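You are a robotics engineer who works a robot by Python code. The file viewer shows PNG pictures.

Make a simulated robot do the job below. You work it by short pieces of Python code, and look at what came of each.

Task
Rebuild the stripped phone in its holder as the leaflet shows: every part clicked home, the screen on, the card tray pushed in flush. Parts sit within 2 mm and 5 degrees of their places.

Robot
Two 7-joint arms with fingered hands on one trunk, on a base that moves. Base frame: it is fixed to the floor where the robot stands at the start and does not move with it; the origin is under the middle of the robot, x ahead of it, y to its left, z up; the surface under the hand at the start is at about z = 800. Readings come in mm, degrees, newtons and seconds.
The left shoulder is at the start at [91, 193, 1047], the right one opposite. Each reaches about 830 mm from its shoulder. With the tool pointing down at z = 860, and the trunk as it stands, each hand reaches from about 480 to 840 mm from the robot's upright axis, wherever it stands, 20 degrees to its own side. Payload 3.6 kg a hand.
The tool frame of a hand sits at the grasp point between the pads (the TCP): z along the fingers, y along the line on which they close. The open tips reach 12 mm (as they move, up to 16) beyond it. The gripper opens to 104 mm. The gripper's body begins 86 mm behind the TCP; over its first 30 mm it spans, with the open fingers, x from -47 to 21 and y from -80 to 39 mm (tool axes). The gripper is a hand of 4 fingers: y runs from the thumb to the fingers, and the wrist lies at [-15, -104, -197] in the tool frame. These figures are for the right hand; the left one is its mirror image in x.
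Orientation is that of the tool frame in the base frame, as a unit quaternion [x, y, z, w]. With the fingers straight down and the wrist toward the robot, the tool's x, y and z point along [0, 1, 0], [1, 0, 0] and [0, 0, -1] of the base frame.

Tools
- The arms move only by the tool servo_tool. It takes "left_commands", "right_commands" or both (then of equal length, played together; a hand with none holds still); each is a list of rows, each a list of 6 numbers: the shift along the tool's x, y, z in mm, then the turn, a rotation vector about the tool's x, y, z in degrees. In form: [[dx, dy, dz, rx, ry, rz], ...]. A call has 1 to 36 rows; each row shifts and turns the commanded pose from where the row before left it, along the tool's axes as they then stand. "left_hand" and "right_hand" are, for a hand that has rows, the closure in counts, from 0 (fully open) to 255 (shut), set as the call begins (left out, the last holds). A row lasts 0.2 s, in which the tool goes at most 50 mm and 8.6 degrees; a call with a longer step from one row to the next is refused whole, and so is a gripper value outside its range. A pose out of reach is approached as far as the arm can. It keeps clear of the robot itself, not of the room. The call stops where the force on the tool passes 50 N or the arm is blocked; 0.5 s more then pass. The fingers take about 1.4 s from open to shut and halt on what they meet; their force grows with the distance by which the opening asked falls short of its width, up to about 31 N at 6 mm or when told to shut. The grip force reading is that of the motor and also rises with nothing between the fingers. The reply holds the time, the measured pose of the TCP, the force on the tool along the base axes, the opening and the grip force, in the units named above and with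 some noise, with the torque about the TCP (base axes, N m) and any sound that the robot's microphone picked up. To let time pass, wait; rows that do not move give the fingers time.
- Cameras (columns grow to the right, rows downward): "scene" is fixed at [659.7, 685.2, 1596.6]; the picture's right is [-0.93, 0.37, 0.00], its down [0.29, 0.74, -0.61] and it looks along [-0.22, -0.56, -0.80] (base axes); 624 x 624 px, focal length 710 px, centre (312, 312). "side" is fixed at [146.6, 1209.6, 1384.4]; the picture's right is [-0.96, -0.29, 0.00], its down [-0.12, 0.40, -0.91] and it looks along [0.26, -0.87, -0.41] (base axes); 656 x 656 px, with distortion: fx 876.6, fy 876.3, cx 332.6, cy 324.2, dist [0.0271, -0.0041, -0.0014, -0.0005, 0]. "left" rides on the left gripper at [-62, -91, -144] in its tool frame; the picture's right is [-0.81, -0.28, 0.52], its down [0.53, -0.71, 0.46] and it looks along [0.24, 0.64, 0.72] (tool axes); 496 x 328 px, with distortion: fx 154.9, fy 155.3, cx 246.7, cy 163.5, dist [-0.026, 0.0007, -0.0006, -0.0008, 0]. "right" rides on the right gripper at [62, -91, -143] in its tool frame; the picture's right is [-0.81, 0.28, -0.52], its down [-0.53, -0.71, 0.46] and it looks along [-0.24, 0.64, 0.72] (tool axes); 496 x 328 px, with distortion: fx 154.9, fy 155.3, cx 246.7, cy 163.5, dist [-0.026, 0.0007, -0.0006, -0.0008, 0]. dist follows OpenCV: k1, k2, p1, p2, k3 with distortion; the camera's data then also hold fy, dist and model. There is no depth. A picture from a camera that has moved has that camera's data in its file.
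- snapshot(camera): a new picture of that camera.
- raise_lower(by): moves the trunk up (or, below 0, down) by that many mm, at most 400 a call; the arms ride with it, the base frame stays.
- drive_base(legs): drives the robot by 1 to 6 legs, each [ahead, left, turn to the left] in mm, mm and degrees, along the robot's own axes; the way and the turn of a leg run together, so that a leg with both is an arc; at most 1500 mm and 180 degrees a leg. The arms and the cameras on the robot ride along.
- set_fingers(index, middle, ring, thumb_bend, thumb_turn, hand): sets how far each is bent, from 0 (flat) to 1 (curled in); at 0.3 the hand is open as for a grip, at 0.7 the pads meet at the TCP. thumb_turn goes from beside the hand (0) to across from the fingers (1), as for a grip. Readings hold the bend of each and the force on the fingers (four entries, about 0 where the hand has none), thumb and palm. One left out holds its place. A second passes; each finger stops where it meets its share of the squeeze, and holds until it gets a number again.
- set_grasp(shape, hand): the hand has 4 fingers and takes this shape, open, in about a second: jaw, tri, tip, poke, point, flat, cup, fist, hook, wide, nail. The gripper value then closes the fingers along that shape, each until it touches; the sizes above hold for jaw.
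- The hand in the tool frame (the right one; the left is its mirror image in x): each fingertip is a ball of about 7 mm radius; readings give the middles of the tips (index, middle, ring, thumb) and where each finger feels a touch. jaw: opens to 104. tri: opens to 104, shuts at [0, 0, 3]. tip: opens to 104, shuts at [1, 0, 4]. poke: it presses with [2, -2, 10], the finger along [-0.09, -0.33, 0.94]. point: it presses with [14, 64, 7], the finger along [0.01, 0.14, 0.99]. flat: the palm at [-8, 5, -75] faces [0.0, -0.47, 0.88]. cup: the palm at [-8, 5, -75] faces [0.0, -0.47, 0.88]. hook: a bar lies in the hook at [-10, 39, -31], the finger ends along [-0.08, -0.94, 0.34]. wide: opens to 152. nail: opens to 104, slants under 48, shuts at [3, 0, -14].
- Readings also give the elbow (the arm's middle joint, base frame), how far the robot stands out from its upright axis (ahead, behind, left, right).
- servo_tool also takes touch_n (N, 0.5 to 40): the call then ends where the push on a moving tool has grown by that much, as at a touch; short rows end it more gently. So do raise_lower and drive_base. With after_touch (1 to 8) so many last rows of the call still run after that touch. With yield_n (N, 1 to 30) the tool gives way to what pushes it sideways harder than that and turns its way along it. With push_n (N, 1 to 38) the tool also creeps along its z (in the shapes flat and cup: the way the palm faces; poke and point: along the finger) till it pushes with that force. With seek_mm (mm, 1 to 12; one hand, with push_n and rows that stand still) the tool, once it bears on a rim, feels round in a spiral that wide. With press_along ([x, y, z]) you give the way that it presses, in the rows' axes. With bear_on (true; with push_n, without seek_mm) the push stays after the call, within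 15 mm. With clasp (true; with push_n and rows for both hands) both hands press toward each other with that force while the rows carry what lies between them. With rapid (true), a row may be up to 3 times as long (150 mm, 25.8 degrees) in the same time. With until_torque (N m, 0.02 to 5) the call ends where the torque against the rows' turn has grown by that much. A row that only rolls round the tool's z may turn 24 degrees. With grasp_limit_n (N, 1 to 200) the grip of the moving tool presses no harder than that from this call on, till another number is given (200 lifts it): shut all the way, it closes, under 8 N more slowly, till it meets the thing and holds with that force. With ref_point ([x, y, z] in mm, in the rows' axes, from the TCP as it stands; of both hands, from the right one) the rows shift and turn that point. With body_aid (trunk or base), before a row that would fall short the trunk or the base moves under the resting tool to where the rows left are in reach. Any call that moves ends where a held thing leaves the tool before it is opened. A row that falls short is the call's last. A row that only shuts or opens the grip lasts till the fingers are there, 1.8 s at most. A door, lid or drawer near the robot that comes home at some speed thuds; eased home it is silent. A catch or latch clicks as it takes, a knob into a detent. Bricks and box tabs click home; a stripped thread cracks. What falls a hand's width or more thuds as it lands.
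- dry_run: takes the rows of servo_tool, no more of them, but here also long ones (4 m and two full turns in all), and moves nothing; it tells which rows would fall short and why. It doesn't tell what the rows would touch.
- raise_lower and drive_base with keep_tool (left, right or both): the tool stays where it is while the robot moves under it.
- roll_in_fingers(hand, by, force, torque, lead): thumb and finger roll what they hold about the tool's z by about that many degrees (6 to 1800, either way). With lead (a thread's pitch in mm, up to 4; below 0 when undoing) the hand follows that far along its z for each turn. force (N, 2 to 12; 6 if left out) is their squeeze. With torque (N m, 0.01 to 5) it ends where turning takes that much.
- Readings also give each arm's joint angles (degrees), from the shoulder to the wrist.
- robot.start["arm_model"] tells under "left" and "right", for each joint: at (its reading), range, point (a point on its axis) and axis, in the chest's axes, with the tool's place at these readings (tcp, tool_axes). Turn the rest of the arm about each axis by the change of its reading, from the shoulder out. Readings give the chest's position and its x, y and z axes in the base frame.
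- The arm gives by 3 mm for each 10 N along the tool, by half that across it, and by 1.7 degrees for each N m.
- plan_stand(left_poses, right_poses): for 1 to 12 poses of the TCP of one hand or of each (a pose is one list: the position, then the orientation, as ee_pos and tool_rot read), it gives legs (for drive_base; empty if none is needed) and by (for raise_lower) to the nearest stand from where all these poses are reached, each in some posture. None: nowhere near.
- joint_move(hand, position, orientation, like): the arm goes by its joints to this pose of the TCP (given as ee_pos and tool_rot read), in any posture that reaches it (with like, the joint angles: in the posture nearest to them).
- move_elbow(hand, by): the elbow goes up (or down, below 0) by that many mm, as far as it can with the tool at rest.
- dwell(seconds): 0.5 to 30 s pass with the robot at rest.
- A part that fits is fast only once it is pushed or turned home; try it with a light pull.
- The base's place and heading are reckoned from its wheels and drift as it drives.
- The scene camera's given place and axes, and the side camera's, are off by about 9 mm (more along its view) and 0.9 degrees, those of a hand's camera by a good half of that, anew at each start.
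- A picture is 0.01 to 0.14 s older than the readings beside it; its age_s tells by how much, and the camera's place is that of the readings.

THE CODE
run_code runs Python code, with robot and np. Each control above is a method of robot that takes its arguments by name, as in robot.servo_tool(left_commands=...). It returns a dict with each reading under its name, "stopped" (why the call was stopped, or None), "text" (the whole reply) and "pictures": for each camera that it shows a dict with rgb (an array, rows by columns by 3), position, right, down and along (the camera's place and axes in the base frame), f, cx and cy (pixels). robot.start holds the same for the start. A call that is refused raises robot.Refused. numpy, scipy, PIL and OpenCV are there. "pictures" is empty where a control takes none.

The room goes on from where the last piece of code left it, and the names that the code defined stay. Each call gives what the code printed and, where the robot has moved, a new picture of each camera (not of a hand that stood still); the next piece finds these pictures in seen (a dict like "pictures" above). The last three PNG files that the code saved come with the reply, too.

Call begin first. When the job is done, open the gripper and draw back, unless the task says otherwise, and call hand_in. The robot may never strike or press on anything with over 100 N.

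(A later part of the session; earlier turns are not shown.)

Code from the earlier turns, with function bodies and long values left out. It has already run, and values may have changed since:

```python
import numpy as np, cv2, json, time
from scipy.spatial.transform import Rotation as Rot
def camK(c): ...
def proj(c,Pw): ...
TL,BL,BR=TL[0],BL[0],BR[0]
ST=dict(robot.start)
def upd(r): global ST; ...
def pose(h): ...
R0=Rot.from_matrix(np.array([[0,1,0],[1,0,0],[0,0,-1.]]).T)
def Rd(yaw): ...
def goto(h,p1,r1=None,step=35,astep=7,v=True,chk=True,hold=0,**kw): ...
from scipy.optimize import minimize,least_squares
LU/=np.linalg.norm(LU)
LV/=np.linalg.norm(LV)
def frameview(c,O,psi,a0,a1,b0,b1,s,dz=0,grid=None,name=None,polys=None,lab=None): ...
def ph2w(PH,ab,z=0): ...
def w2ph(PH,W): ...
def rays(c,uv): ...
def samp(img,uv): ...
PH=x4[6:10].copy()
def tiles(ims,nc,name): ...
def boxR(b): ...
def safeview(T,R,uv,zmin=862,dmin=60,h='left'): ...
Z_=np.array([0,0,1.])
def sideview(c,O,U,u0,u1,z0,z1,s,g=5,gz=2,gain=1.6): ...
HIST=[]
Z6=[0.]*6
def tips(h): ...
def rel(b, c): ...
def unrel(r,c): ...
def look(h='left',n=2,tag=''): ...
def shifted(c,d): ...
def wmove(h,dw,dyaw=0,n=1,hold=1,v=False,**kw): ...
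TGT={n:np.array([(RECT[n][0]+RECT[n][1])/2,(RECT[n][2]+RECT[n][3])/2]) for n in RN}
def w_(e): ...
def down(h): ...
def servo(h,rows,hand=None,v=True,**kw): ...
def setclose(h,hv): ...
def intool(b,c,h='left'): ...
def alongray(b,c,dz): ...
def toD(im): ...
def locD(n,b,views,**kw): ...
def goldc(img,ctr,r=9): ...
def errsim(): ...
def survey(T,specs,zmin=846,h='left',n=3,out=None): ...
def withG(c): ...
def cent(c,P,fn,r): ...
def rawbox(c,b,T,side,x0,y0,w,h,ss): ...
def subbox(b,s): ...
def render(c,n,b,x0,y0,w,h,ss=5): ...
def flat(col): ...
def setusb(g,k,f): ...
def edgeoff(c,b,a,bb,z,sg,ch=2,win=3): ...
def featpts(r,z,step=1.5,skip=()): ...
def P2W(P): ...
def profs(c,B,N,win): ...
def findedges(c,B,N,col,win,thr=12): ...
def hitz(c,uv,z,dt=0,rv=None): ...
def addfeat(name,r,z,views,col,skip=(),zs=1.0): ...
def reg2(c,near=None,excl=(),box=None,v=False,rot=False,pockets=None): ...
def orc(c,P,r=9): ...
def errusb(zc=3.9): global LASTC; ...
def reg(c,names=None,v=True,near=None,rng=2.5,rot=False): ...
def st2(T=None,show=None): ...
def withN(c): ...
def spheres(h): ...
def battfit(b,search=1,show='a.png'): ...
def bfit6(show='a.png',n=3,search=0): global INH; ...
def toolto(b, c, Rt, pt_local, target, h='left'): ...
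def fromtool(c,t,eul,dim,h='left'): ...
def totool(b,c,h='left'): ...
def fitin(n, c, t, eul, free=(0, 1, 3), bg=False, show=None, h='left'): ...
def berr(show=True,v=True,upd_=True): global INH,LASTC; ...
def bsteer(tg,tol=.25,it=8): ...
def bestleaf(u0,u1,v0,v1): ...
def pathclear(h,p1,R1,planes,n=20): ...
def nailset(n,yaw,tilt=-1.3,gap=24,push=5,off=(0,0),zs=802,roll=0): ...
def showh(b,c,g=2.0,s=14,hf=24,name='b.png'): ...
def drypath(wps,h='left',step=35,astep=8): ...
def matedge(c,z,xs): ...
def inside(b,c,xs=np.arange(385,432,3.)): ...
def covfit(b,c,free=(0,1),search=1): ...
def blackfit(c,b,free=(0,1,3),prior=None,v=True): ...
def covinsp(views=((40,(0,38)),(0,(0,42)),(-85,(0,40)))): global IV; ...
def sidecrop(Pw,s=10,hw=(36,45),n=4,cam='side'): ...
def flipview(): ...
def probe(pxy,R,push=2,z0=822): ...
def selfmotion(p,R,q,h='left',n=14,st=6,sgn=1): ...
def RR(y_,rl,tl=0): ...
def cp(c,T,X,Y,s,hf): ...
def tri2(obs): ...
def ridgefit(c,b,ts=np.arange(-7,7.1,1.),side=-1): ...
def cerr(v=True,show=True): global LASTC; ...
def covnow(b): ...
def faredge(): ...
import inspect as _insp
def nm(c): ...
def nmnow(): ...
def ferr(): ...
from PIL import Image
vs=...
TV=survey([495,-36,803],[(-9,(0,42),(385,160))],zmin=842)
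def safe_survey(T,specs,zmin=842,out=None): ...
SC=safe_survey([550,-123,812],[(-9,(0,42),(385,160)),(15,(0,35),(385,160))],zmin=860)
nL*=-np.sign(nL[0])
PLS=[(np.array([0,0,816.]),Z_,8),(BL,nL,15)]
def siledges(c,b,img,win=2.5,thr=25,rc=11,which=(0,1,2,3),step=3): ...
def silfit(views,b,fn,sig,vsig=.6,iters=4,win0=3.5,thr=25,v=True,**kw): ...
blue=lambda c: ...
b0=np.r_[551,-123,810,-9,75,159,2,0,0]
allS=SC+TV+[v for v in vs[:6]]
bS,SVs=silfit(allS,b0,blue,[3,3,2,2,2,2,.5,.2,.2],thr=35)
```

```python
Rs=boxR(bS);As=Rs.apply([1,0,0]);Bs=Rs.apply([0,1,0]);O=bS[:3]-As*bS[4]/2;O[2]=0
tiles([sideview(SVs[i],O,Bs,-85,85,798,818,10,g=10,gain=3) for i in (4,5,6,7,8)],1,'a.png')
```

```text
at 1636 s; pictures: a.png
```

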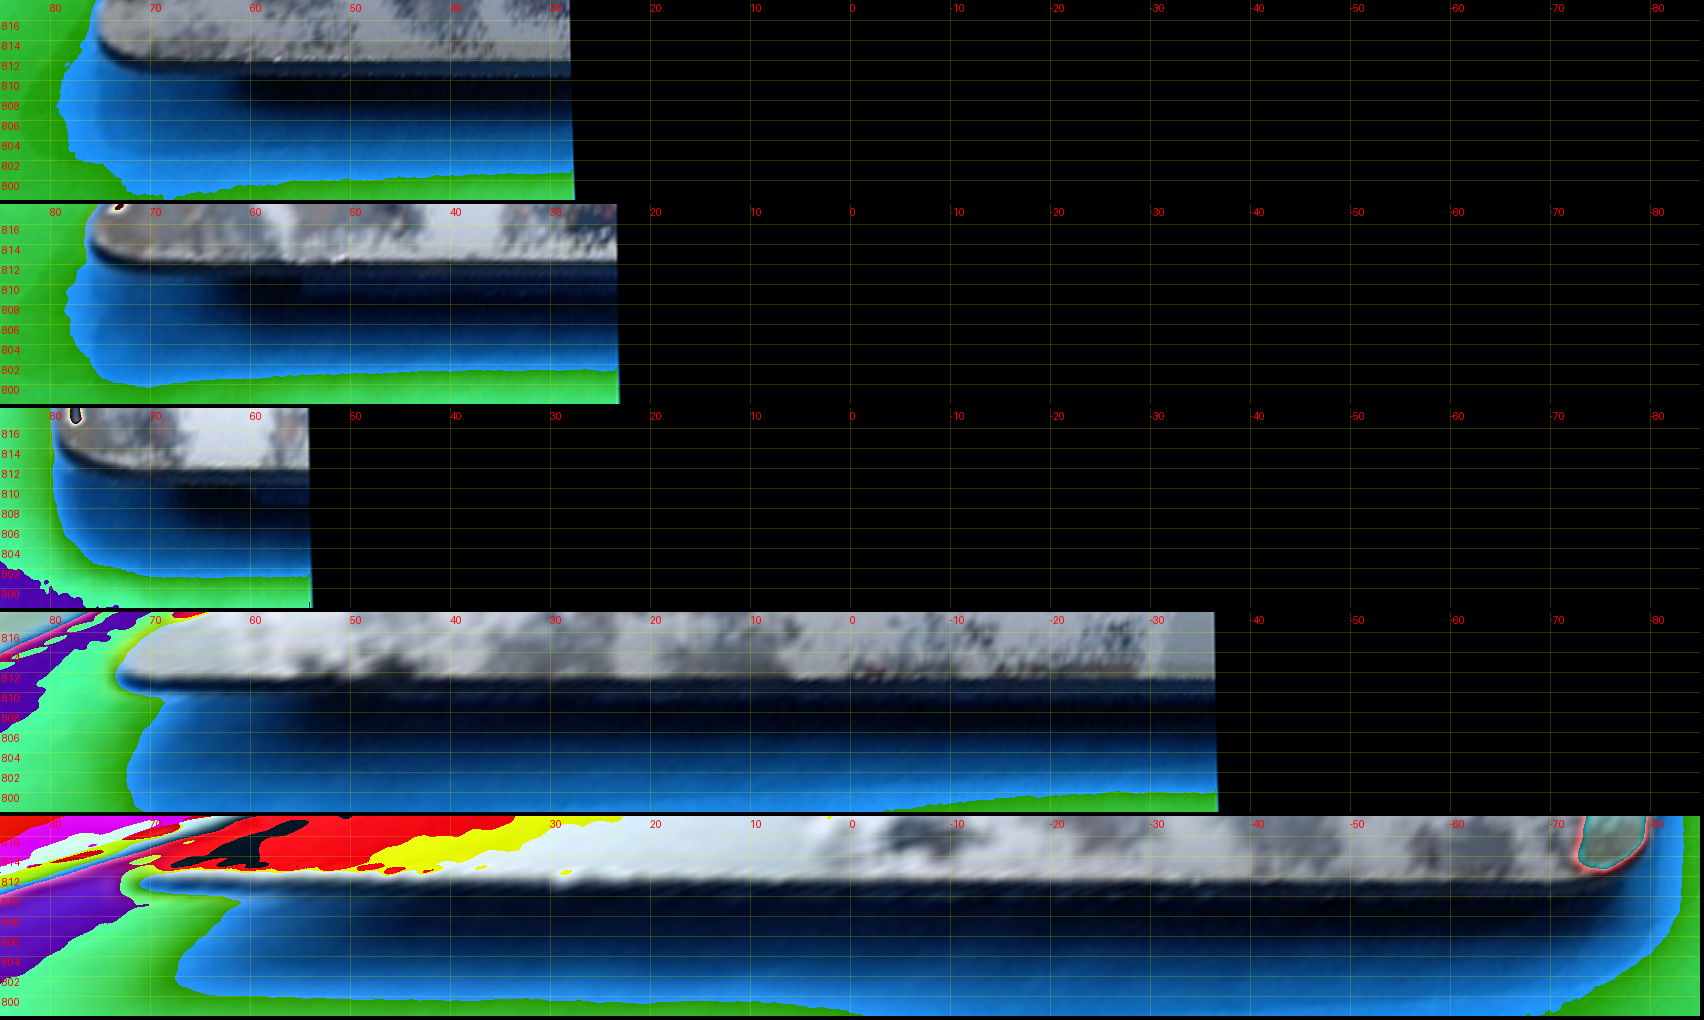

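```python
bS[4:7]=[75.2,159.1,1.75];bS[2]=810.2;bS[7:]=0
goto('left',[bS[0],bS[1],875],Rd(bS[3]),v=False)
upd(robot.set_grasp(shape='tri',hand='left'))
for hv in (70,40):
    setclose('left',hv);upd(robot.dwell(seconds=.5));print(hv,ST['left_width'],np.array(ST['left_fingertips']).tolist())
print(ST['left_joint angles'])
for h_,rows,hand,kw,r in HIST:
    if 1000<r.get('time',0)<1070 and (hand is not None or kw): print(round(r['time'],1),len(rows),hand,kw.keys(),kw.get('grasp_limit_n'),np.round(r['left_ee_pos'],1),r['left_finger forces'],r['left_fingertips'],r['left_wrist_force'])
```

```text
70 78.3 [[-9.4, 45.1, 3.8], [9.5, 44.6, 4.1], [24.4, -7.5, -55.0], [-0.5, -46.2, 2.9]]
40 90.0 [[-8.6, 50.7, 4.3], [8.9, 50.4, 4.1], [24.4, -7.5, -55.0], [-0.5, -51.6, 3.1]]
[124.0, 5.4, -83.2, 92.3, 52.7, -88.0, 76.3]
1002.6 15 None dict_keys(['touch_n']) None [633.2 310.3 827.3] [0.0, 0.1, 0.1, 0.0, 0.1, 0.0] [[-8.6, 20.3, 3.7], [8.1, 19.2, 3.1], [25.0, -6.9, -55.0], [0.6, -21.7, 2.6]] [0.5, 0.1, -0.1]
1003.7 5 None dict_keys(['touch_n']) None [633.1 309.8 827.2] [0.2, 0.0, 0.0, 0.0, 0.2, 0.0] [[-8.6, 20.3, 3.7], [8.1, 19.2, 3.1], [25.0, -6.9, -55.0], [0.2, -19.8, 3.3]] [0.4, -0.6, 0.8]
1004.7 5 None dict_keys(['touch_n']) None [633.1 309.9 827.2] [0.1, 0.1, 0.0, 0.1, 0.2, 0.0] [[-8.6, 20.3, 3.7], [8.1, 19.2, 3.1], [25.0, -6.9, -55.0], [0.2, -19.8, 3.3]] [-0.1, -0.1, 0.6]
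1005.7 5 None dict_keys(['touch_n']) None [633.1 309.9 827.2] [0.1, 0.1, 0.1, 0.0, 0.2, 0.0] [[-8.6, 20.3, 3.7], [8.1, 19.2, 3.1], [25.0, -6.9, -55.0], [0.2, -19.8, 3.3]] [1.1, 0.2, 1.2]
1007.4 1 70 dict_keys([]) None [633.1 310.7 832.7] [0.0, 0.1, 0.1, 0.0, 0.0, 0.0] [[-8.2, 43.7, 3.9], [9.4, 44.7, 4.0], [25.0, -6.9, -55.0], [0.1, -46.6, 2.6]] [0.9, 0.1, 0.7]
1011.3 9 None dict_keys(['touch_n']) None [631.8 308.2 822.8] [0.0, 0.1, 0.1, 0.0, 0.0, 0.0] [[-8.2, 43.7, 3.9], [9.4, 44.7, 4.0], [25.0, -6.9, -55.0], [0.1, -46.6, 2.6]] [-0.6, 0.2, 0.0]
1013.9 8 255 dict_keys(['grasp_limit_n']) 6 [632.6 308.8 822.2] [2.6, 1.6, 0.0, 0.0, 4.3, 0.2] [[-9.0, 34.0, 2.8], [9.3, 34.6, 4.3], [25.2, -5.2, -61.9], [0.1, -36.4, 3.1]] [0.0, 0.2, 2.2]
1017.6 1 70 dict_keys([]) None [630.6 309.9 831.3] [0.1, 0.0, 0.0, 0.0, 0.0, 0.0] [[-8.7, 43.3, 3.9], [8.3, 44.2, 3.7], [25.1, -7.5, -55.3], [-0.2, -45.3, 3.3]] [0.3, -0.2, 0.3]
1022.2 9 None dict_keys(['touch_n']) None [627.6 309.  818.7] [0.0, 0.0, 0.0, 0.0, 0.0, 0.0] [[-8.7, 43.3, 3.9], [8.3, 44.2, 3.7], [25.1, -7.5, -55.3], [-0.2, -45.3, 3.3]] [0.0, -0.2, 0.2]
1024.7 8 255 dict_keys(['grasp_limit_n']) 6 [627.6 308.9 818.7] [2.8, 2.9, 0.0, 0.1, 5.7, 0.0] [[-7.9, 34.7, 3.4], [9.2, 35.5, 3.6], [24.4, -4.6, -65.1], [-0.5, -37.5, 2.9]] [0.9, -0.2, 0.9]
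1046.7 7 None dict_keys(['touch_n']) None [465.5 130.4 844.1] [3.6, 3.0, 0.1, 0.1, 5.7, 0.0] [[-9.3, 34.9, 3.8], [9.1, 34.6, 3.6], [24.4, -4.6, -65.1], [-0.8, -38.0, 2.7]] [-0.5, -0.1, 1.2]
1051.2 5 None dict_keys(['touch_n']) None [467.9 130.  845.4] [2.6, 2.9, 0.0, 0.0, 6.3, 0.0] [[-9.3, 34.9, 3.8], [9.1, 34.6, 3.6], [24.4, -4.6, -65.1], [-0.8, -38.0, 2.7]] [0.4, 0.8, 0.6]
1052.1 4 None dict_keys(['ref_point']) None [467.6 129.9 845.9] [2.7, 2.8, 0.0, 0.0, 5.5, 0.1] [[-9.3, 34.9, 3.8], [9.1, 34.6, 3.6], [24.4, -4.6, -65.1], [-0.8, -38.0, 2.7]] [0.8, 0.0, 0.7]
1057.7 4 85 dict_keys([]) None [469.  127.4 845. ] [0.0, 0.1, 0.0, 0.1, 0.0, 0.1] [[-7.5, 41.1, 3.8], [8.8, 42.2, 3.4], [24.9, -6.9, -56.1], [0.8, -43.2, 3.3]] [0.0, -0.2, 0.2]
at 1644 s; pictures: scene, left, side
```

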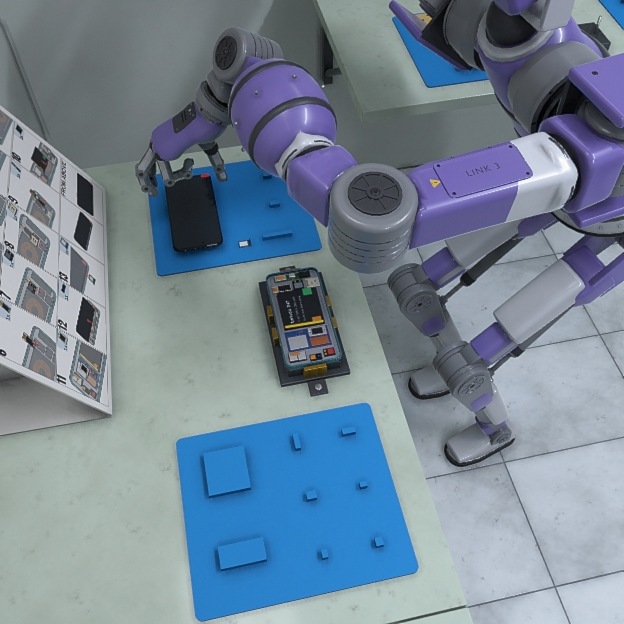

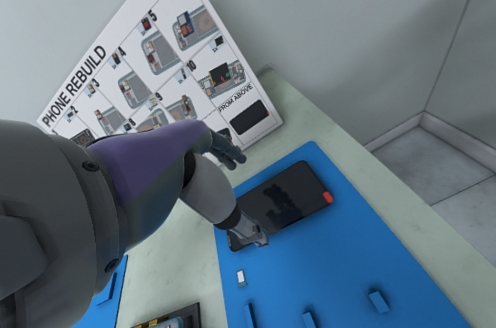

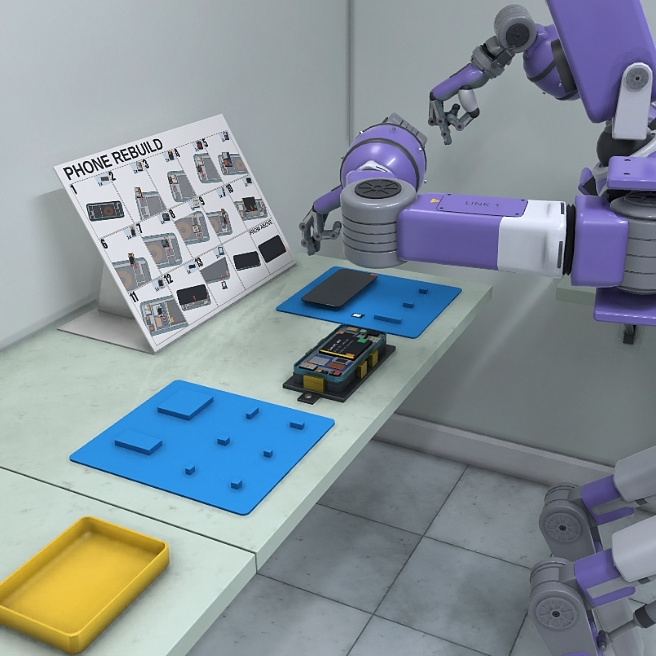

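```python
_sil0=siledges
def siledges(c,b,img,win=2.5,thr=25,**kw):
    e=_sil0(c,b,img,win,thr,**kw)
    if len(e) and c.get('occ'):
        w=rays(c,e[:,1:3])@camK(c)[2];w/=np.linalg.norm(w,axis=1)[:,None];ok=np.ones(len(e),bool)
        for a,r in c['occ']:
            d=a-c['position'];ok&=np.linalg.norm(d-(w@d)[:,None]*w,axis=1)>r+4
        e=e[ok]
    return e
def scrnow(b,sig=[3,3,.3,2,0,0,0,.1,.1],fn=None,c=None,thr=35,**kw):
    c=look('left',4) if c is None else c
    bb,_=silfit([c],b,fn or blue,sig,vsig=.01,thr=thr,**kw)
    R=pose('left')[1];print('in tool',intool(bb,c),(R0.inv()*R*R0.inv()).as_euler('ZYX',degrees=True)*0+((R*R0.inv()).inv()*boxR(bb)).as_euler('ZYX',degrees=True));return bb,c
def showscr(c,b,name='a.png',s=5):
    im=cv2.resize(np.clip(c['rgbf']*1.4,0,255).astype(np.uint8),None,fx=s,fy=s,interpolation=cv2.INTER_CUBIC)
    for z,col in ((0,(255,0,255)),(b[6],(0,255,0))):
        pts=[]
        for sx,sy,a0 in ((1,1,0),(-1,1,90),(-1,-1,180),(1,-1,270)):
            for t in np.radians(np.linspace(a0,a0+90,7)): pts.append([sx*(b[4]/2-9.6)+9.6*np.cos(t),sy*(b[5]/2-9.6)+9.6*np.sin(t),z])
        pts=np.array(pts+pts[:1]);pp=np.vstack([np.linspace(pts[i],pts[i+1],6)[:-1] for i in range(len(pts)-1)])
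        uv=(proj(c,boxR(b).apply(pp)+b[:3])+.5)*s-.5
        for i in range(len(uv)):
            j=(i+1)%len(uv)
            if not np.isnan(uv[[i,j]]).any(): cv2.line(im,tuple(np.int32(uv[i])),tuple(np.int32(uv[j])),col,1,cv2.LINE_AA)
    u0=np.nanmin(uv,0)-20*s;u1=np.nanmax(uv,0)+20*s;u0=np.maximum(u0,0).astype(int);u1=u1.astype(int)
    Image.fromarray(im[u0[1]:u1[1],u0[0]:u1[0]]).save(name)
Rg=RR(bS[3],0,-.6)
pg=np.r_[bS[:2],810.7]-Rg.apply([0,-.7,3.5]);print(pg)
goto('left',pg+[0,0,16],Rg,v=False,step=15,hold=2)
b,c=scrnow(bS);showscr(c,b)
```

```text
[ 552.12 -122.87  814.21]
silfit [ 551.77 -124.09  810.48   -8.99   75.2   159.1     1.75   -0.03   -0.01] med 0.07 n [(0, [22, 13, 18, 0])] 
 [[-0.0, 0.0, -0.0]]
in tool [-0.59 -0.34 18.12] [-0.07  0.39  0.2 ]
at 1645 s; pictures: scene, left, side, a.png
```

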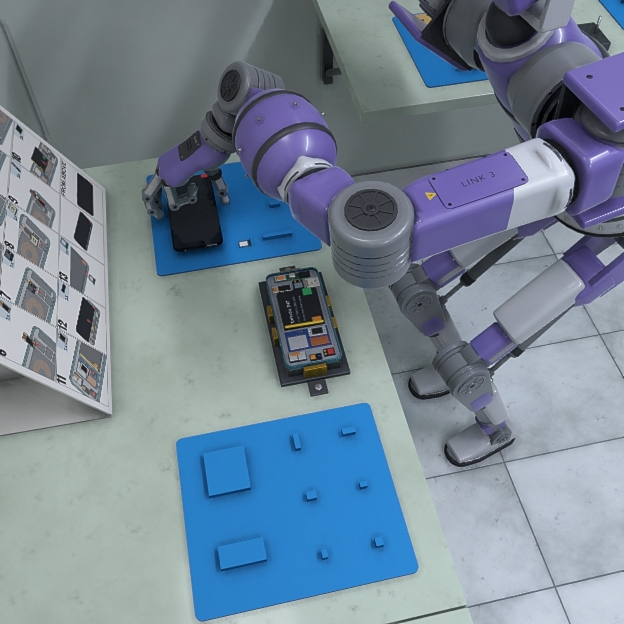

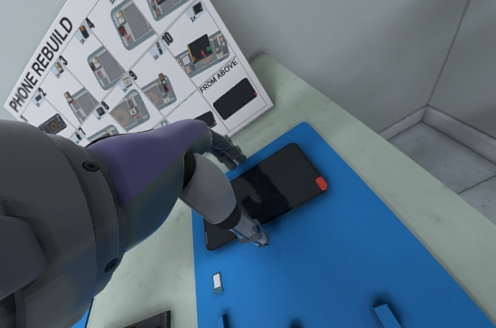

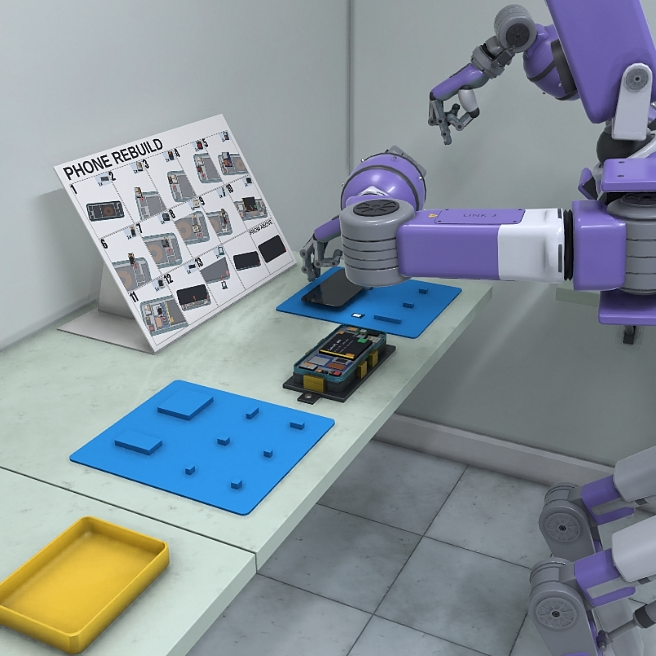

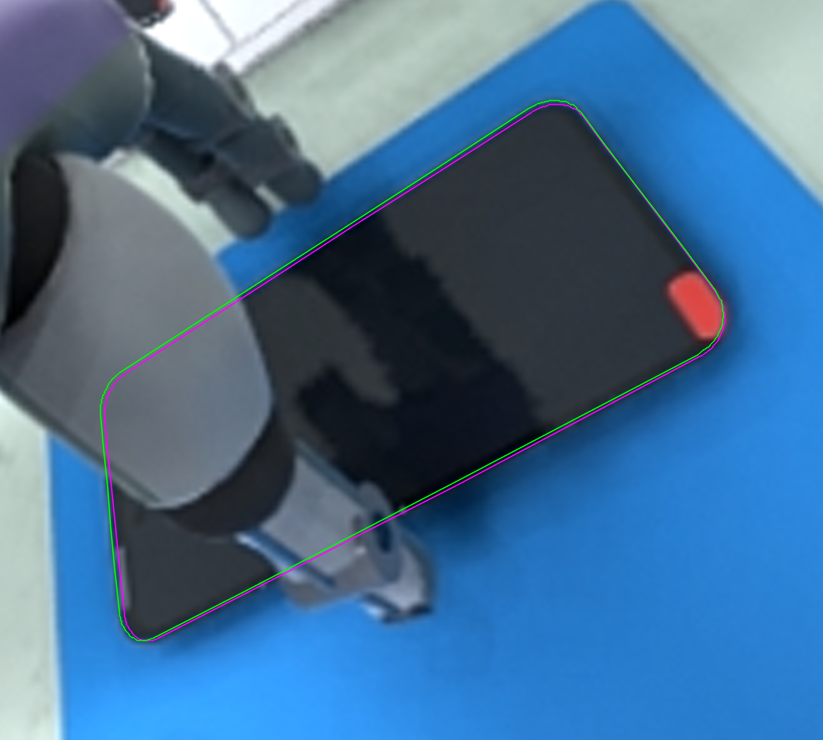

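```python
wmove('left',w_([0.2,-0.4])+[0,0,-9.],n=3,hold=1)
r=wmove('left',np.array([0,0,-5.2]),n=8,hold=2,touch_n=1.2,v=True);print(tips('left'))
b,c=scrnow(b)
```

```text
t=1648.3 pos=[552.4, -122.1, 815.7] F=[1.3, 0.8, 0.0] w=87.6 gf=2.0 meanF=[0.11, -0.09, 0.16]
idx [-8.8 50.2  4.8] th [  0.3 -49.9   3.6] ff [0.0, 0.0, 0.1, 0.0, 0.0, 0.0]
silfit [ 551.29 -122.81  810.84   -9.04   75.2   159.1     1.75   -0.06   -0.03] med 0.05 n [(0, [16, 11, 18, 0])] 
 [[0.0, -0.0, -0.0]]
in tool [-1.09 -1.8   4.15] [ 0.21  0.66 -0.17]
at 1648 s; pictures: scene, left, side
```

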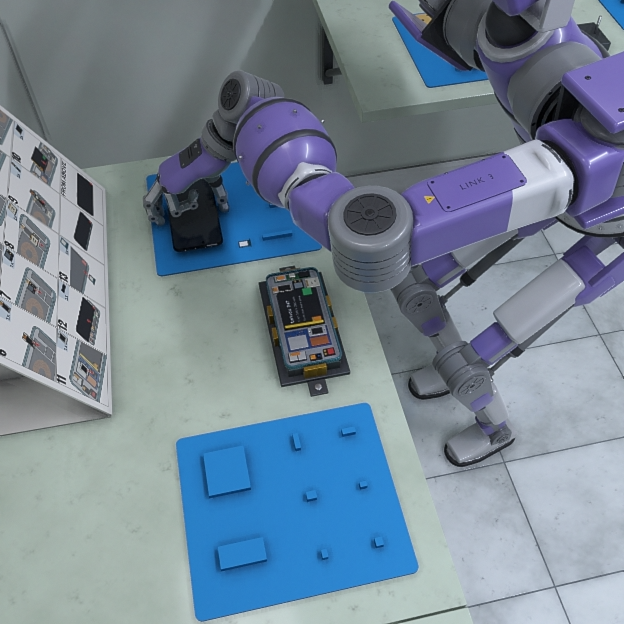

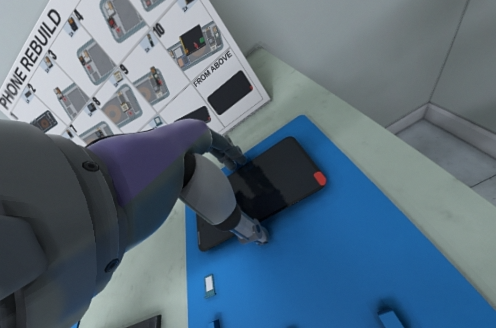

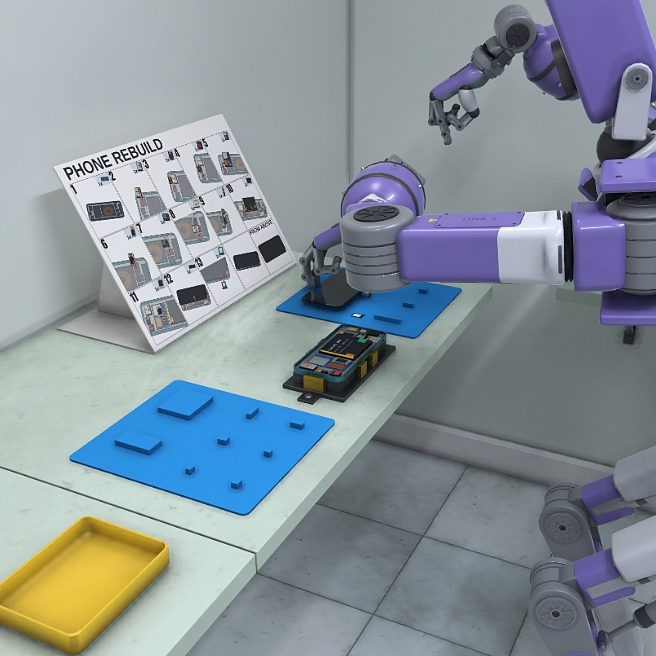

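```python
wmove('left',w_([-1.0,-0.8]),n=1,hold=2)
r=wmove('left',np.array([0,0,-3.]),n=10,hold=0,touch_n=1.0,v=True);print(tips('left'),ST['left_fingertips'],ST.get('left_touch'))
b,c=scrnow(bS)
```

```text
t=1649.4 pos=[551.6, -124.4, 815.6] F=[-0.2, -0.6, 0.4] w=89.5 gf=0.0 meanF=[0.05, 0.2, -0.27] STOP: stopped in row 3 (left hand): the held thing left the tool; the commanded pose is now the measured one
t=1650.6 pos=[551.8, -124.3, 815.4] F=[0.0, -0.5, 0.7] w=90.2 gf=0.1 STOP: stopped in row 4 (left hand): the force on the tool changed by as much as was asked; the commanded pose now li
idx [-9.1 51.3  3.9] th [ -0.2 -52.4   4.1] ff [0.0, 0.1, 0.0, 0.0, 0.1, 0.1] [[-9.1, 51.3, 3.9], [9.3, 50.9, 4.6], [25.0, -6.6, -54.7], [-0.2, -52.4, 4.1]] None
silfit [ 551.45 -124.14  811.16   -8.95   75.2   159.1     1.75   -0.04   -0.02] med 0.05 n [(0, [16, 10, 18, 0])] 
 [[0.0, 0.0, -0.0]]
in tool [-0.17 -0.77  4.06] [ 0.3   0.68 -0.16]
at 1651 s; pictures: scene, side
```

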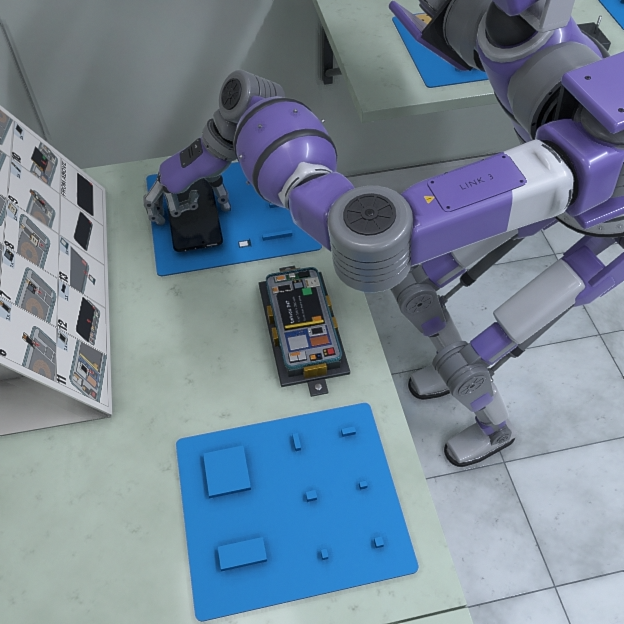

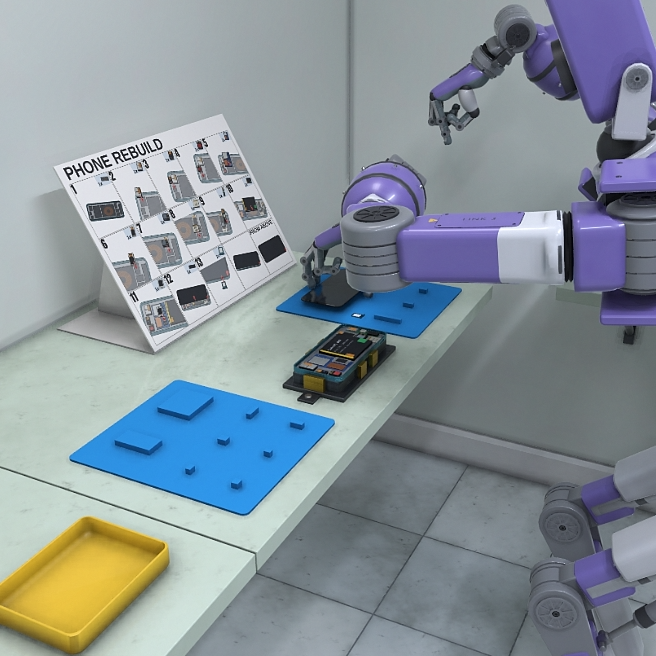

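```python
r=servo('left',[Z6]*5,push_n=1.5,press_along=down('left'));print(tips('left'),ST['left_fingertips'],ST.get('left_touch'))
b,c=scrnow(bS,sig=[3,3,1,2,0,0,0,.1,.1])
```

```text
t=1652.0 pos=[552.3, -124.2, 813.4] F=[0.8, -0.7, 2.3] w=85.7 gf=0.1 meanF=[-0.3, 0.13, 1.34] | left_touch: [None, [11.4, 53.5, 12.4], None, None]
idx [-9.1 51.3  3.9] th [  0.5 -50.7   2.4] ff [0.1, 2.0, 0.0, 0.0, 0.0, 0.0] [[-9.1, 51.3, 3.9], [9.3, 50.9, 4.6], [25.0, -6.6, -54.7], [0.5, -50.7, 2.4]] [None, [11.4, 53.5, 12.4], None, None]
silfit [ 551.23 -124.12  810.43   -9.05   75.2   159.1     1.75   -0.      0.  ] med 0.04 n [(0, [15, 10, 18, 0])] 
 [[0.0, 0.0, -0.0]]
in tool [-0.11 -0.87  3.48] [ 0.19  0.79 -0.22]
at 1652 s; pictures: scene, left, side
```

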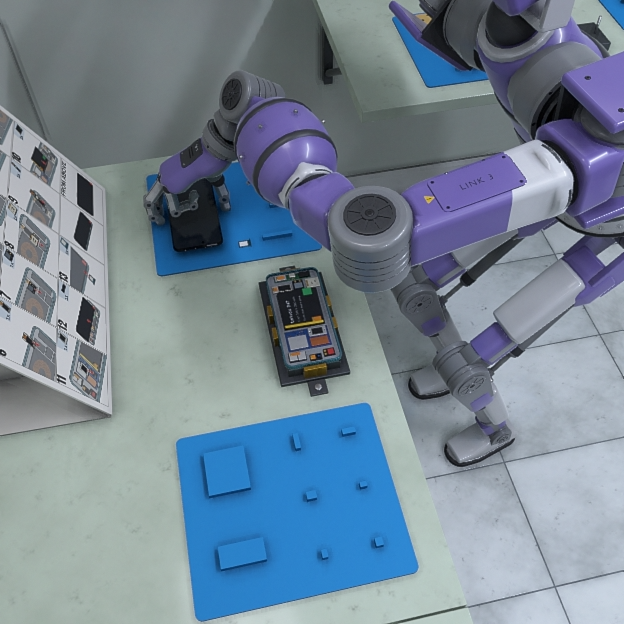

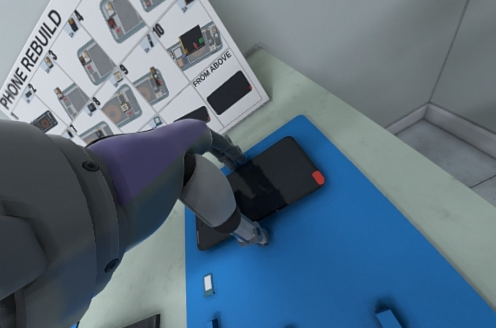

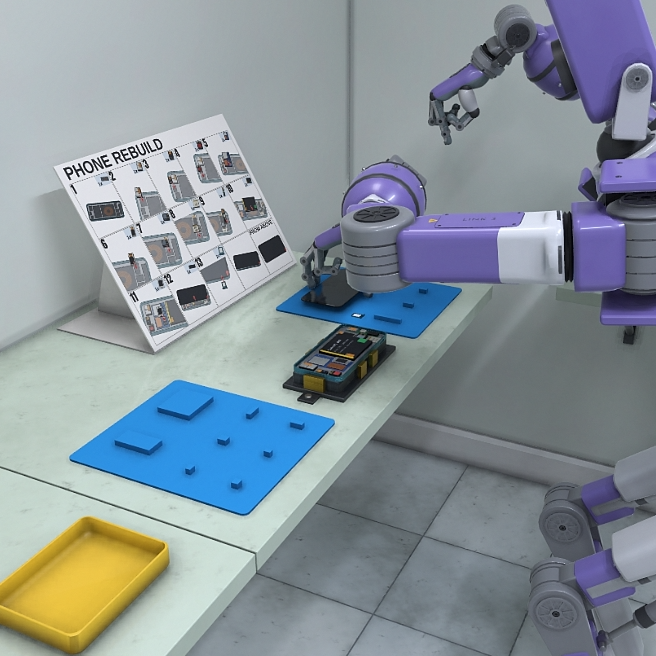

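```python
wmove('left',np.array([0,0,1.1]),n=1,hold=2)
r=servo('left',[Z6]*8,hand=255,grasp_limit_n=7);print(tips('left'),ST['left_fingertips'],ST.get('left_touch'))
b,c=scrnow(bS,sig=[3,3,1,2,0,0,0,.3,.3])
r=wmove('left',np.array([0,0,4.]),n=4,hold=3,v=True);print(tips('left'),ST['left_fingertips'],ST.get('left_touch'))
b1=b.copy();b1[2]+=4;b,c=scrnow(b1,sig=[3,3,1,2,0,0,0,1,1]);showscr(c,b)
```

```text
t=1654.9 pos=[550.6, -123.5, 814.2] F=[-0.2, -0.1, -0.8] w=69.5 gf=6.9 meanF=[-0.13, 0.02, -0.05] | left_touch: [[-8.9, 36.8, 1.5], [8.9, 37.7, 2.4], None, [-0.5, -39.0, 2.9]]
idx [-8.7 40.8  4.1] th [  0.3 -43.6   3.3] ff [3.2, 3.3, 0.0, 0.1, 6.7, 0.1] [[-8.7, 40.8, 4.1], [8.6, 42.1, 4.2], [25.0, -5.5, -64.3], [0.3, -43.6, 3.3]] [[-8.9, 36.8, 1.5], [8.9, 37.7, 2.4], None, [-0.5, -39.0, 2.9]]
silfit [ 549.3  -123.36  812.21   -8.84   75.2   159.1     1.75   -0.12   -0.14] med 0.06 n [(0, [16, 10, 18, 0])] 
 [[0.0, 0.0, -0.0]]
in tool [-0.33 -1.89  2.  ] [ 0.41  0.6  -0.27]
t=1656.4 pos=[551.0, -124.8, 818.4] F=[0.2, -0.4, -0.4] w=69.5 gf=6.8 meanF=[0.02, 0.21, -0.19] | left_touch: [[-8.9, 37.0, 1.9], [8.3, 36.5, 2.9], None, [0.2, -38.8, 1.6]]
idx [-8.7 40.8  4.1] th [  0.3 -43.6   3.3] ff [3.3, 3.2, 0.0, 0.0, 6.7, 0.0] [[-8.7, 40.8, 4.1], [8.6, 42.1, 4.2], [24.7, -5.0, -64.7], [0.3, -43.6, 3.3]] [[-8.9, 37.0, 1.9], [8.3, 36.5, 2.9], None, [0.2, -38.8, 1.6]]
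silfit [ 549.48 -124.52  816.22   -8.81   75.2   159.1     1.75   -0.07   -0.48] med 0.04 n [(0, [16, 10, 18, 0])] 
 [[-0.0, 0.0, -0.0]]
in tool [-0.29 -2.    2.19] [ 0.43  0.65 -0.61]
at 1656 s; pictures: scene, left, side, a.png
```

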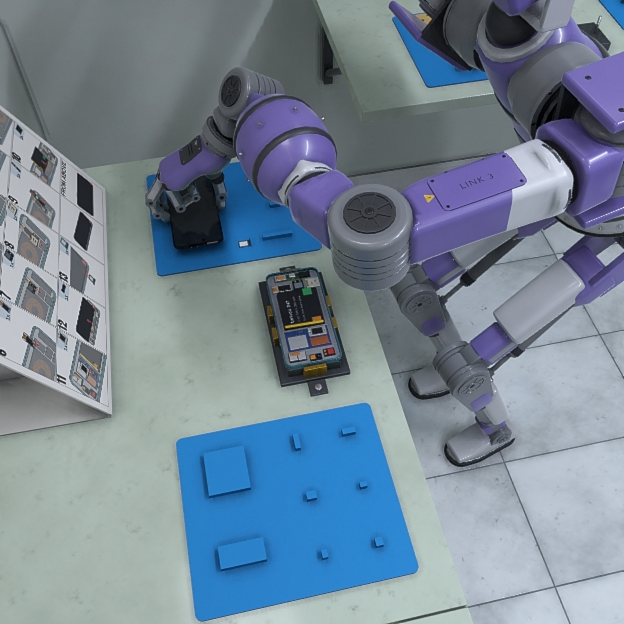

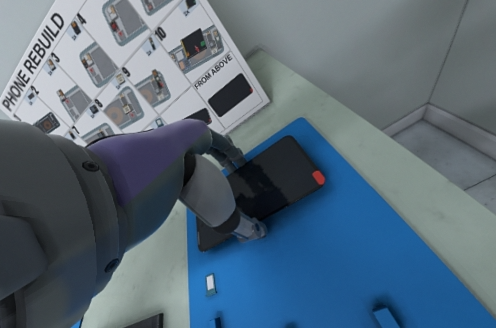

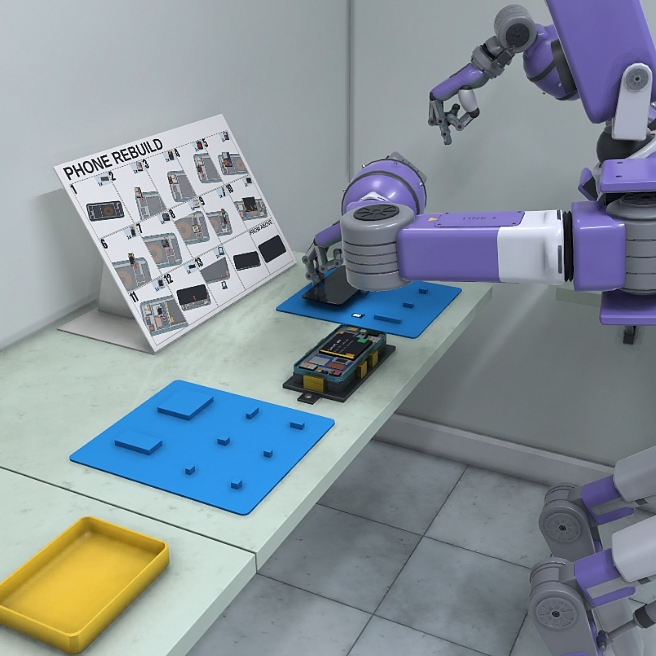

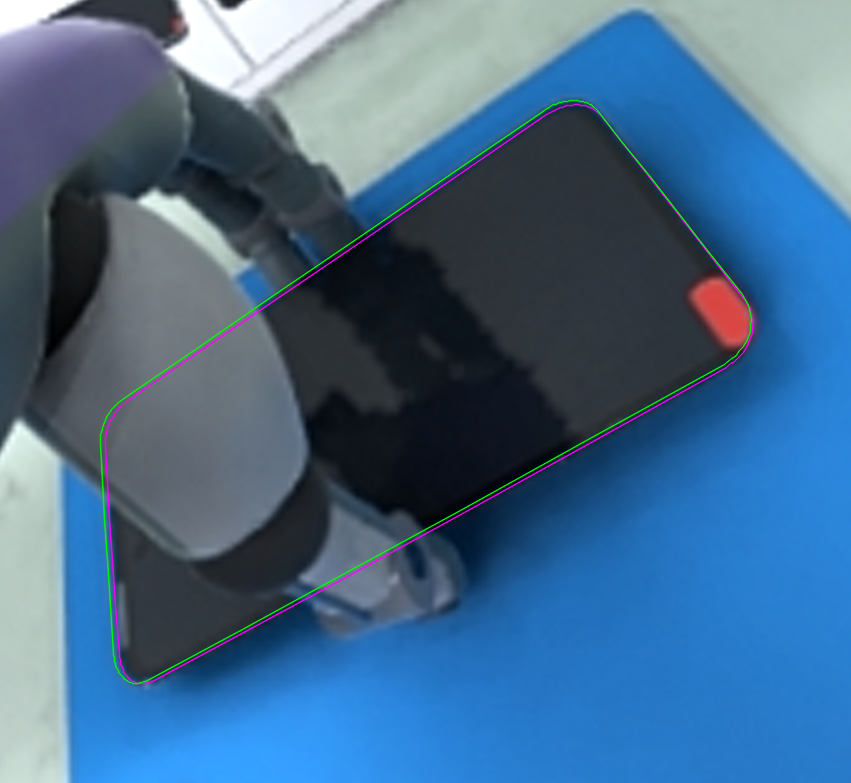

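```python
wmove('left',np.array([0,0,20.]),n=4,hold=2)
b1=b.copy();b1[2]+=20;b,c=scrnow(b1,sig=[3,3,1,2,0,0,0,1,1])
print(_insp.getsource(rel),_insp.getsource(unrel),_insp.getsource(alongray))
print(tips('left'),ST.get('left_touch'))
```

```text
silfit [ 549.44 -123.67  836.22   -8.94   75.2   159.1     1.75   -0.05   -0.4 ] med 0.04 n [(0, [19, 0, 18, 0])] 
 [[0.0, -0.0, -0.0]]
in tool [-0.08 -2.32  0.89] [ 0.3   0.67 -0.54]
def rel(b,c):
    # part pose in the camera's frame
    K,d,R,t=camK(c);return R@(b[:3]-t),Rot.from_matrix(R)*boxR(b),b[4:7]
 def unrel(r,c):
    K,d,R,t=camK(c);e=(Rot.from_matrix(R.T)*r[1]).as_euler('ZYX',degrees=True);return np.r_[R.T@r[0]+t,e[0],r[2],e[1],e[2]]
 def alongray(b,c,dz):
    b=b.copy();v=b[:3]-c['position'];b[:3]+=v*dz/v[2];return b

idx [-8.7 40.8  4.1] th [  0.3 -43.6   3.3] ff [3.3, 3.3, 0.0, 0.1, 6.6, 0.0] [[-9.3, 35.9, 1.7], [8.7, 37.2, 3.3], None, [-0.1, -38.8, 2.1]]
at 1658 s; pictures: scene, left, side
```

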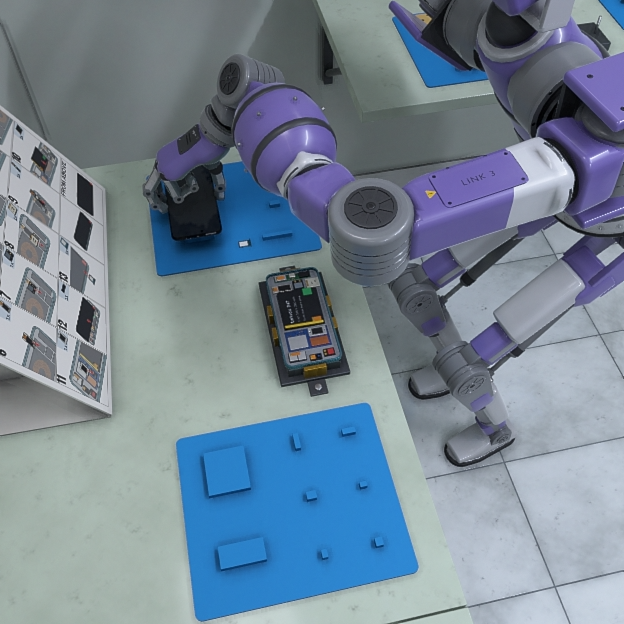

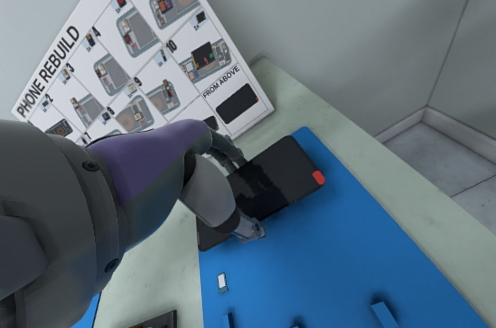

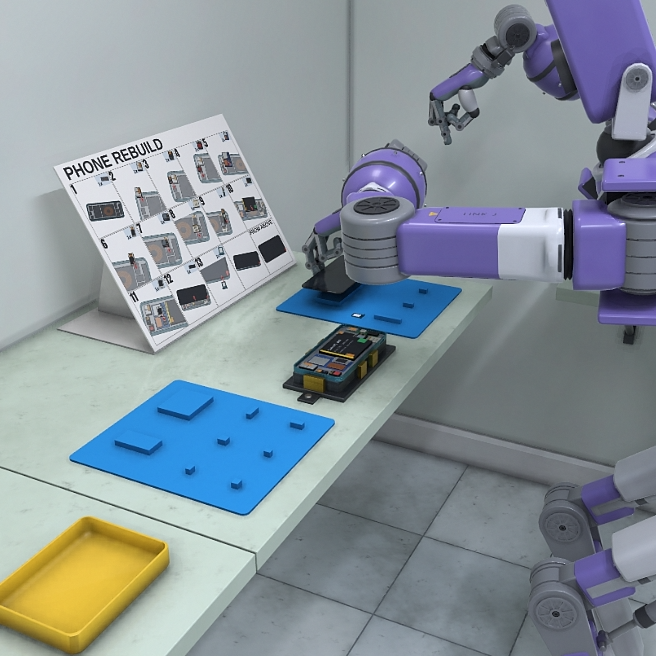

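```python
negB=lambda c:-c['rgbf'][...,2]
b,c=scrnow(b,sig=[3,3,2,2,0,0,0,1,1],fn=negB)
T_=np.array([x[4]['left_touch'] for x in HIST[-3:]],dtype=object);print(T_)
it=intool(b,c);bb=alongray(b,c,-(3.0-it[2]));print(intool(bb,c));INS=rel(bb,c)
TGT['screen']=np.array([0,12.]);Rt=Rot.from_euler('z',PH[3],degrees=True)
p1,R1=toolto(bb,c,Rt,[0,0,0],ph2w(PH,TGT['screen'],22));print(p1,(R1*R0.inv()).as_euler('ZYX',degrees=True))
p=pose('left')[0];goto('left',[p[0],p[1],866],v=False,step=10)
goto('left',[p1[0],p1[1],866],R1,step=15,v=False);print(tips('left'))
goto('left',p1,R1,step=6,hold=2,v=True);print(tips('left'))
c=reg2(look('left',4),rot=True);b=unrel(INS,c);print(w2ph(PH,b[:3]),b[3]-PH[3],b[7:]);showscr(c,b)
```

```text
silfit [ 549.55 -123.74  836.06   -9.04   75.2   159.1     1.75    0.41    0.02] med 0.09 n [(0, [18, 10, 17, 0])] 
 [[-0.0, 0.0, 0.0]]
in tool [-0.13 -2.2   1.05] [ 0.2   1.13 -0.12]
[[list([-8.9, 36.8, 1.5]) list([8.9, 37.7, 2.4]) None list([-0.5, -39.0, 2.9])]
 [list([-8.9, 37.0, 1.9]) list([8.3, 36.5, 2.9]) None list([0.2, -38.8, 1.6])]
 [list([-9.3, 35.9, 1.7]) list([8.7, 37.2, 3.3]) None list([-0.1, -38.8, 2.1])]]
[ 0.75 -0.93  3.02]
[469.95 139.18 850.71] [-9.22 -1.13  0.12]
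idx [-7.7 41.9  4.2] th [ -0.1 -43.6   3.4] ff [3.9, 1.5, 0.0, 0.1, 6.0, 0.0]
t=1664.3 pos=[470.7, 141.2, 847.9] F=[0.0, 0.5, 0.0] w=71.3 gf=6.6 meanF=[0.38, -0.04, -0.4] | left_touch: [[-8.4, 37.9, 0.0], [8.0, 37.7, -4.0], None, [0.2, -36.9, 1.5]]
idx [-7.7 41.9  4.2] th [  0.2 -42.6   5.2] ff [3.9, 1.3, 0.1, 0.0, 5.4, 0.0]
[ 0.76 14.37 18.94] -0.086600312721 [-0.43 -0.2 ]
at 1664 s; pictures: scene, left, side, a.png
```

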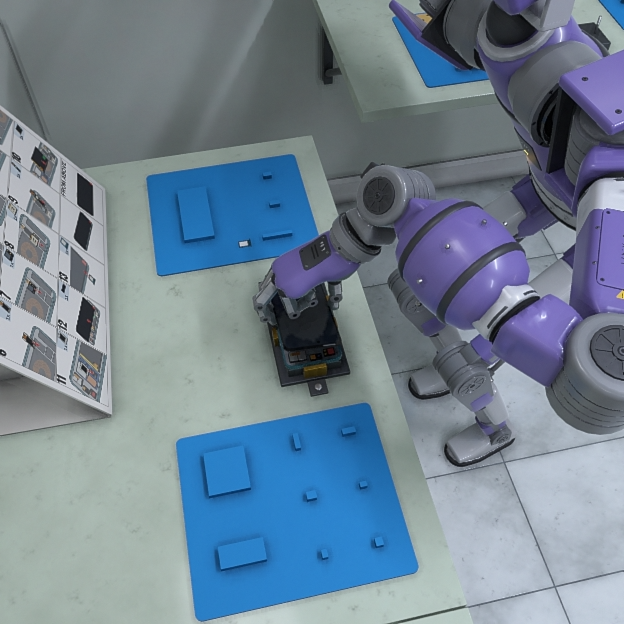

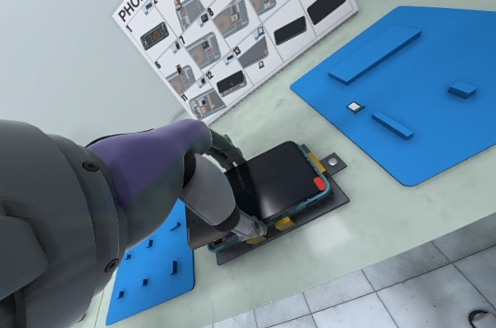

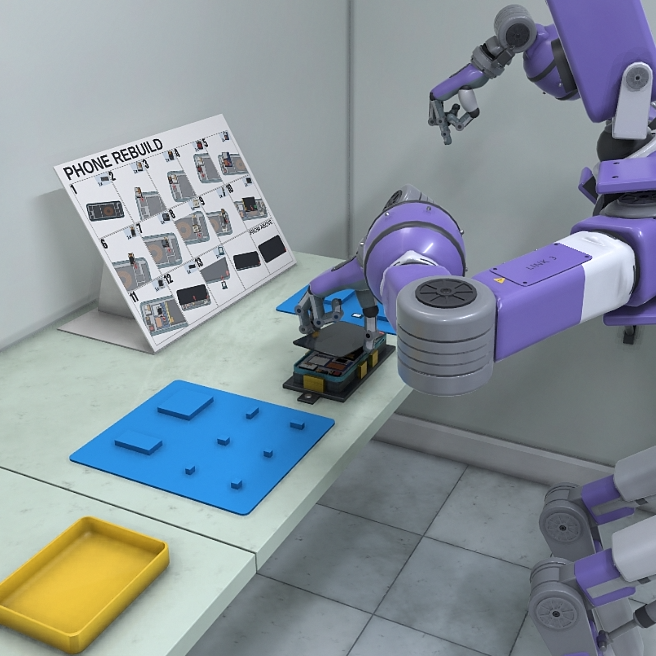

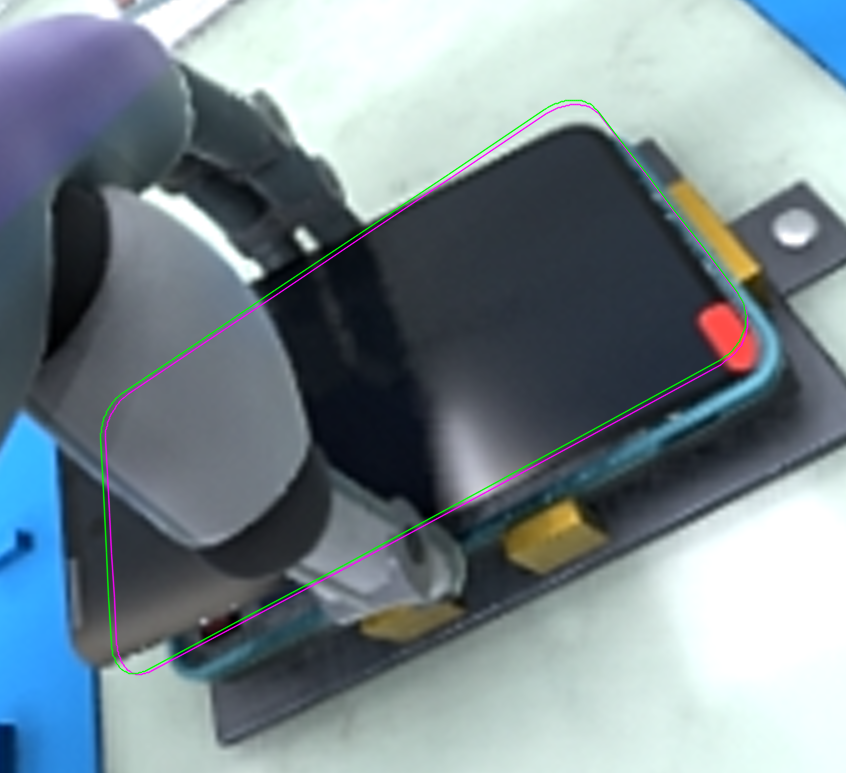

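```python
best=None
for rl in (6,9,12,15):
    b1=b.copy();b1[8]=rl;b1[2]+=2
    bb,_=silfit([c],b1,negB,[3,3,2,3,0,0,0,3,5],vsig=.01,thr=35,iters=5,win0=5,which=(1,2,0))
    print(rl,w2ph(PH,bb[:3]),intool(bb,c))
    if rl==12: best=bb
showscr(c,best)
r=upd(robot.dwell(seconds=1));print(tips('left'),r.get('left_touch'),r['left_wrist_force'])
```

```text
silfit [469.12 142.66 847.93  -9.8   75.2  159.1    1.75  -2.93   8.47] med 0.16 n [(0, [10, 10, 18, 0])] 
 [[0.0, -0.0, -0.0]]
6 [-0.49 14.54 22.25] [ 0.91 -2.04 -0.37]
silfit [469.21 142.54 847.81  -9.75  75.2  159.1    1.75  -3.21   8.77] med 0.13 n [(0, [10, 10, 18, 0])] 
 [[0.0, -0.0, -0.0]]
9 [-0.39 14.44 22.14] [ 0.81 -1.93 -0.25]
silfit [469.43 142.4  847.84  -9.77  75.2  159.1    1.75  -3.24   9.12] med 0.12 n [(0, [9, 10, 18, 0])] 
 [[0.0, -0.0, -0.0]]
12 [-0.15 14.34 22.17] [ 0.71 -1.69 -0.27]
silfit [469.31 142.41 847.67  -9.69  75.2  159.1    1.75  -3.53   9.12] med 0.13 n [(0, [10, 10, 18, 0])] 
 [[0.0, -0.0, -0.0]]
15 [-0.27 14.33 22.  ] [ 0.7  -1.82 -0.1 ]
idx [-7.7 41.9  4.2] th [  0.2 -42.6   5.2] ff [3.9, 1.3, 0.0, 0.1, 5.4, 0.0] [[-8.4, 38.5, 0.2], [7.9, 37.4, -2.5], None, [0.7, -37.7, 2.3]] [0.5, 0.1, -0.2]
at 1665 s; pictures: scene, side, a.png
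```

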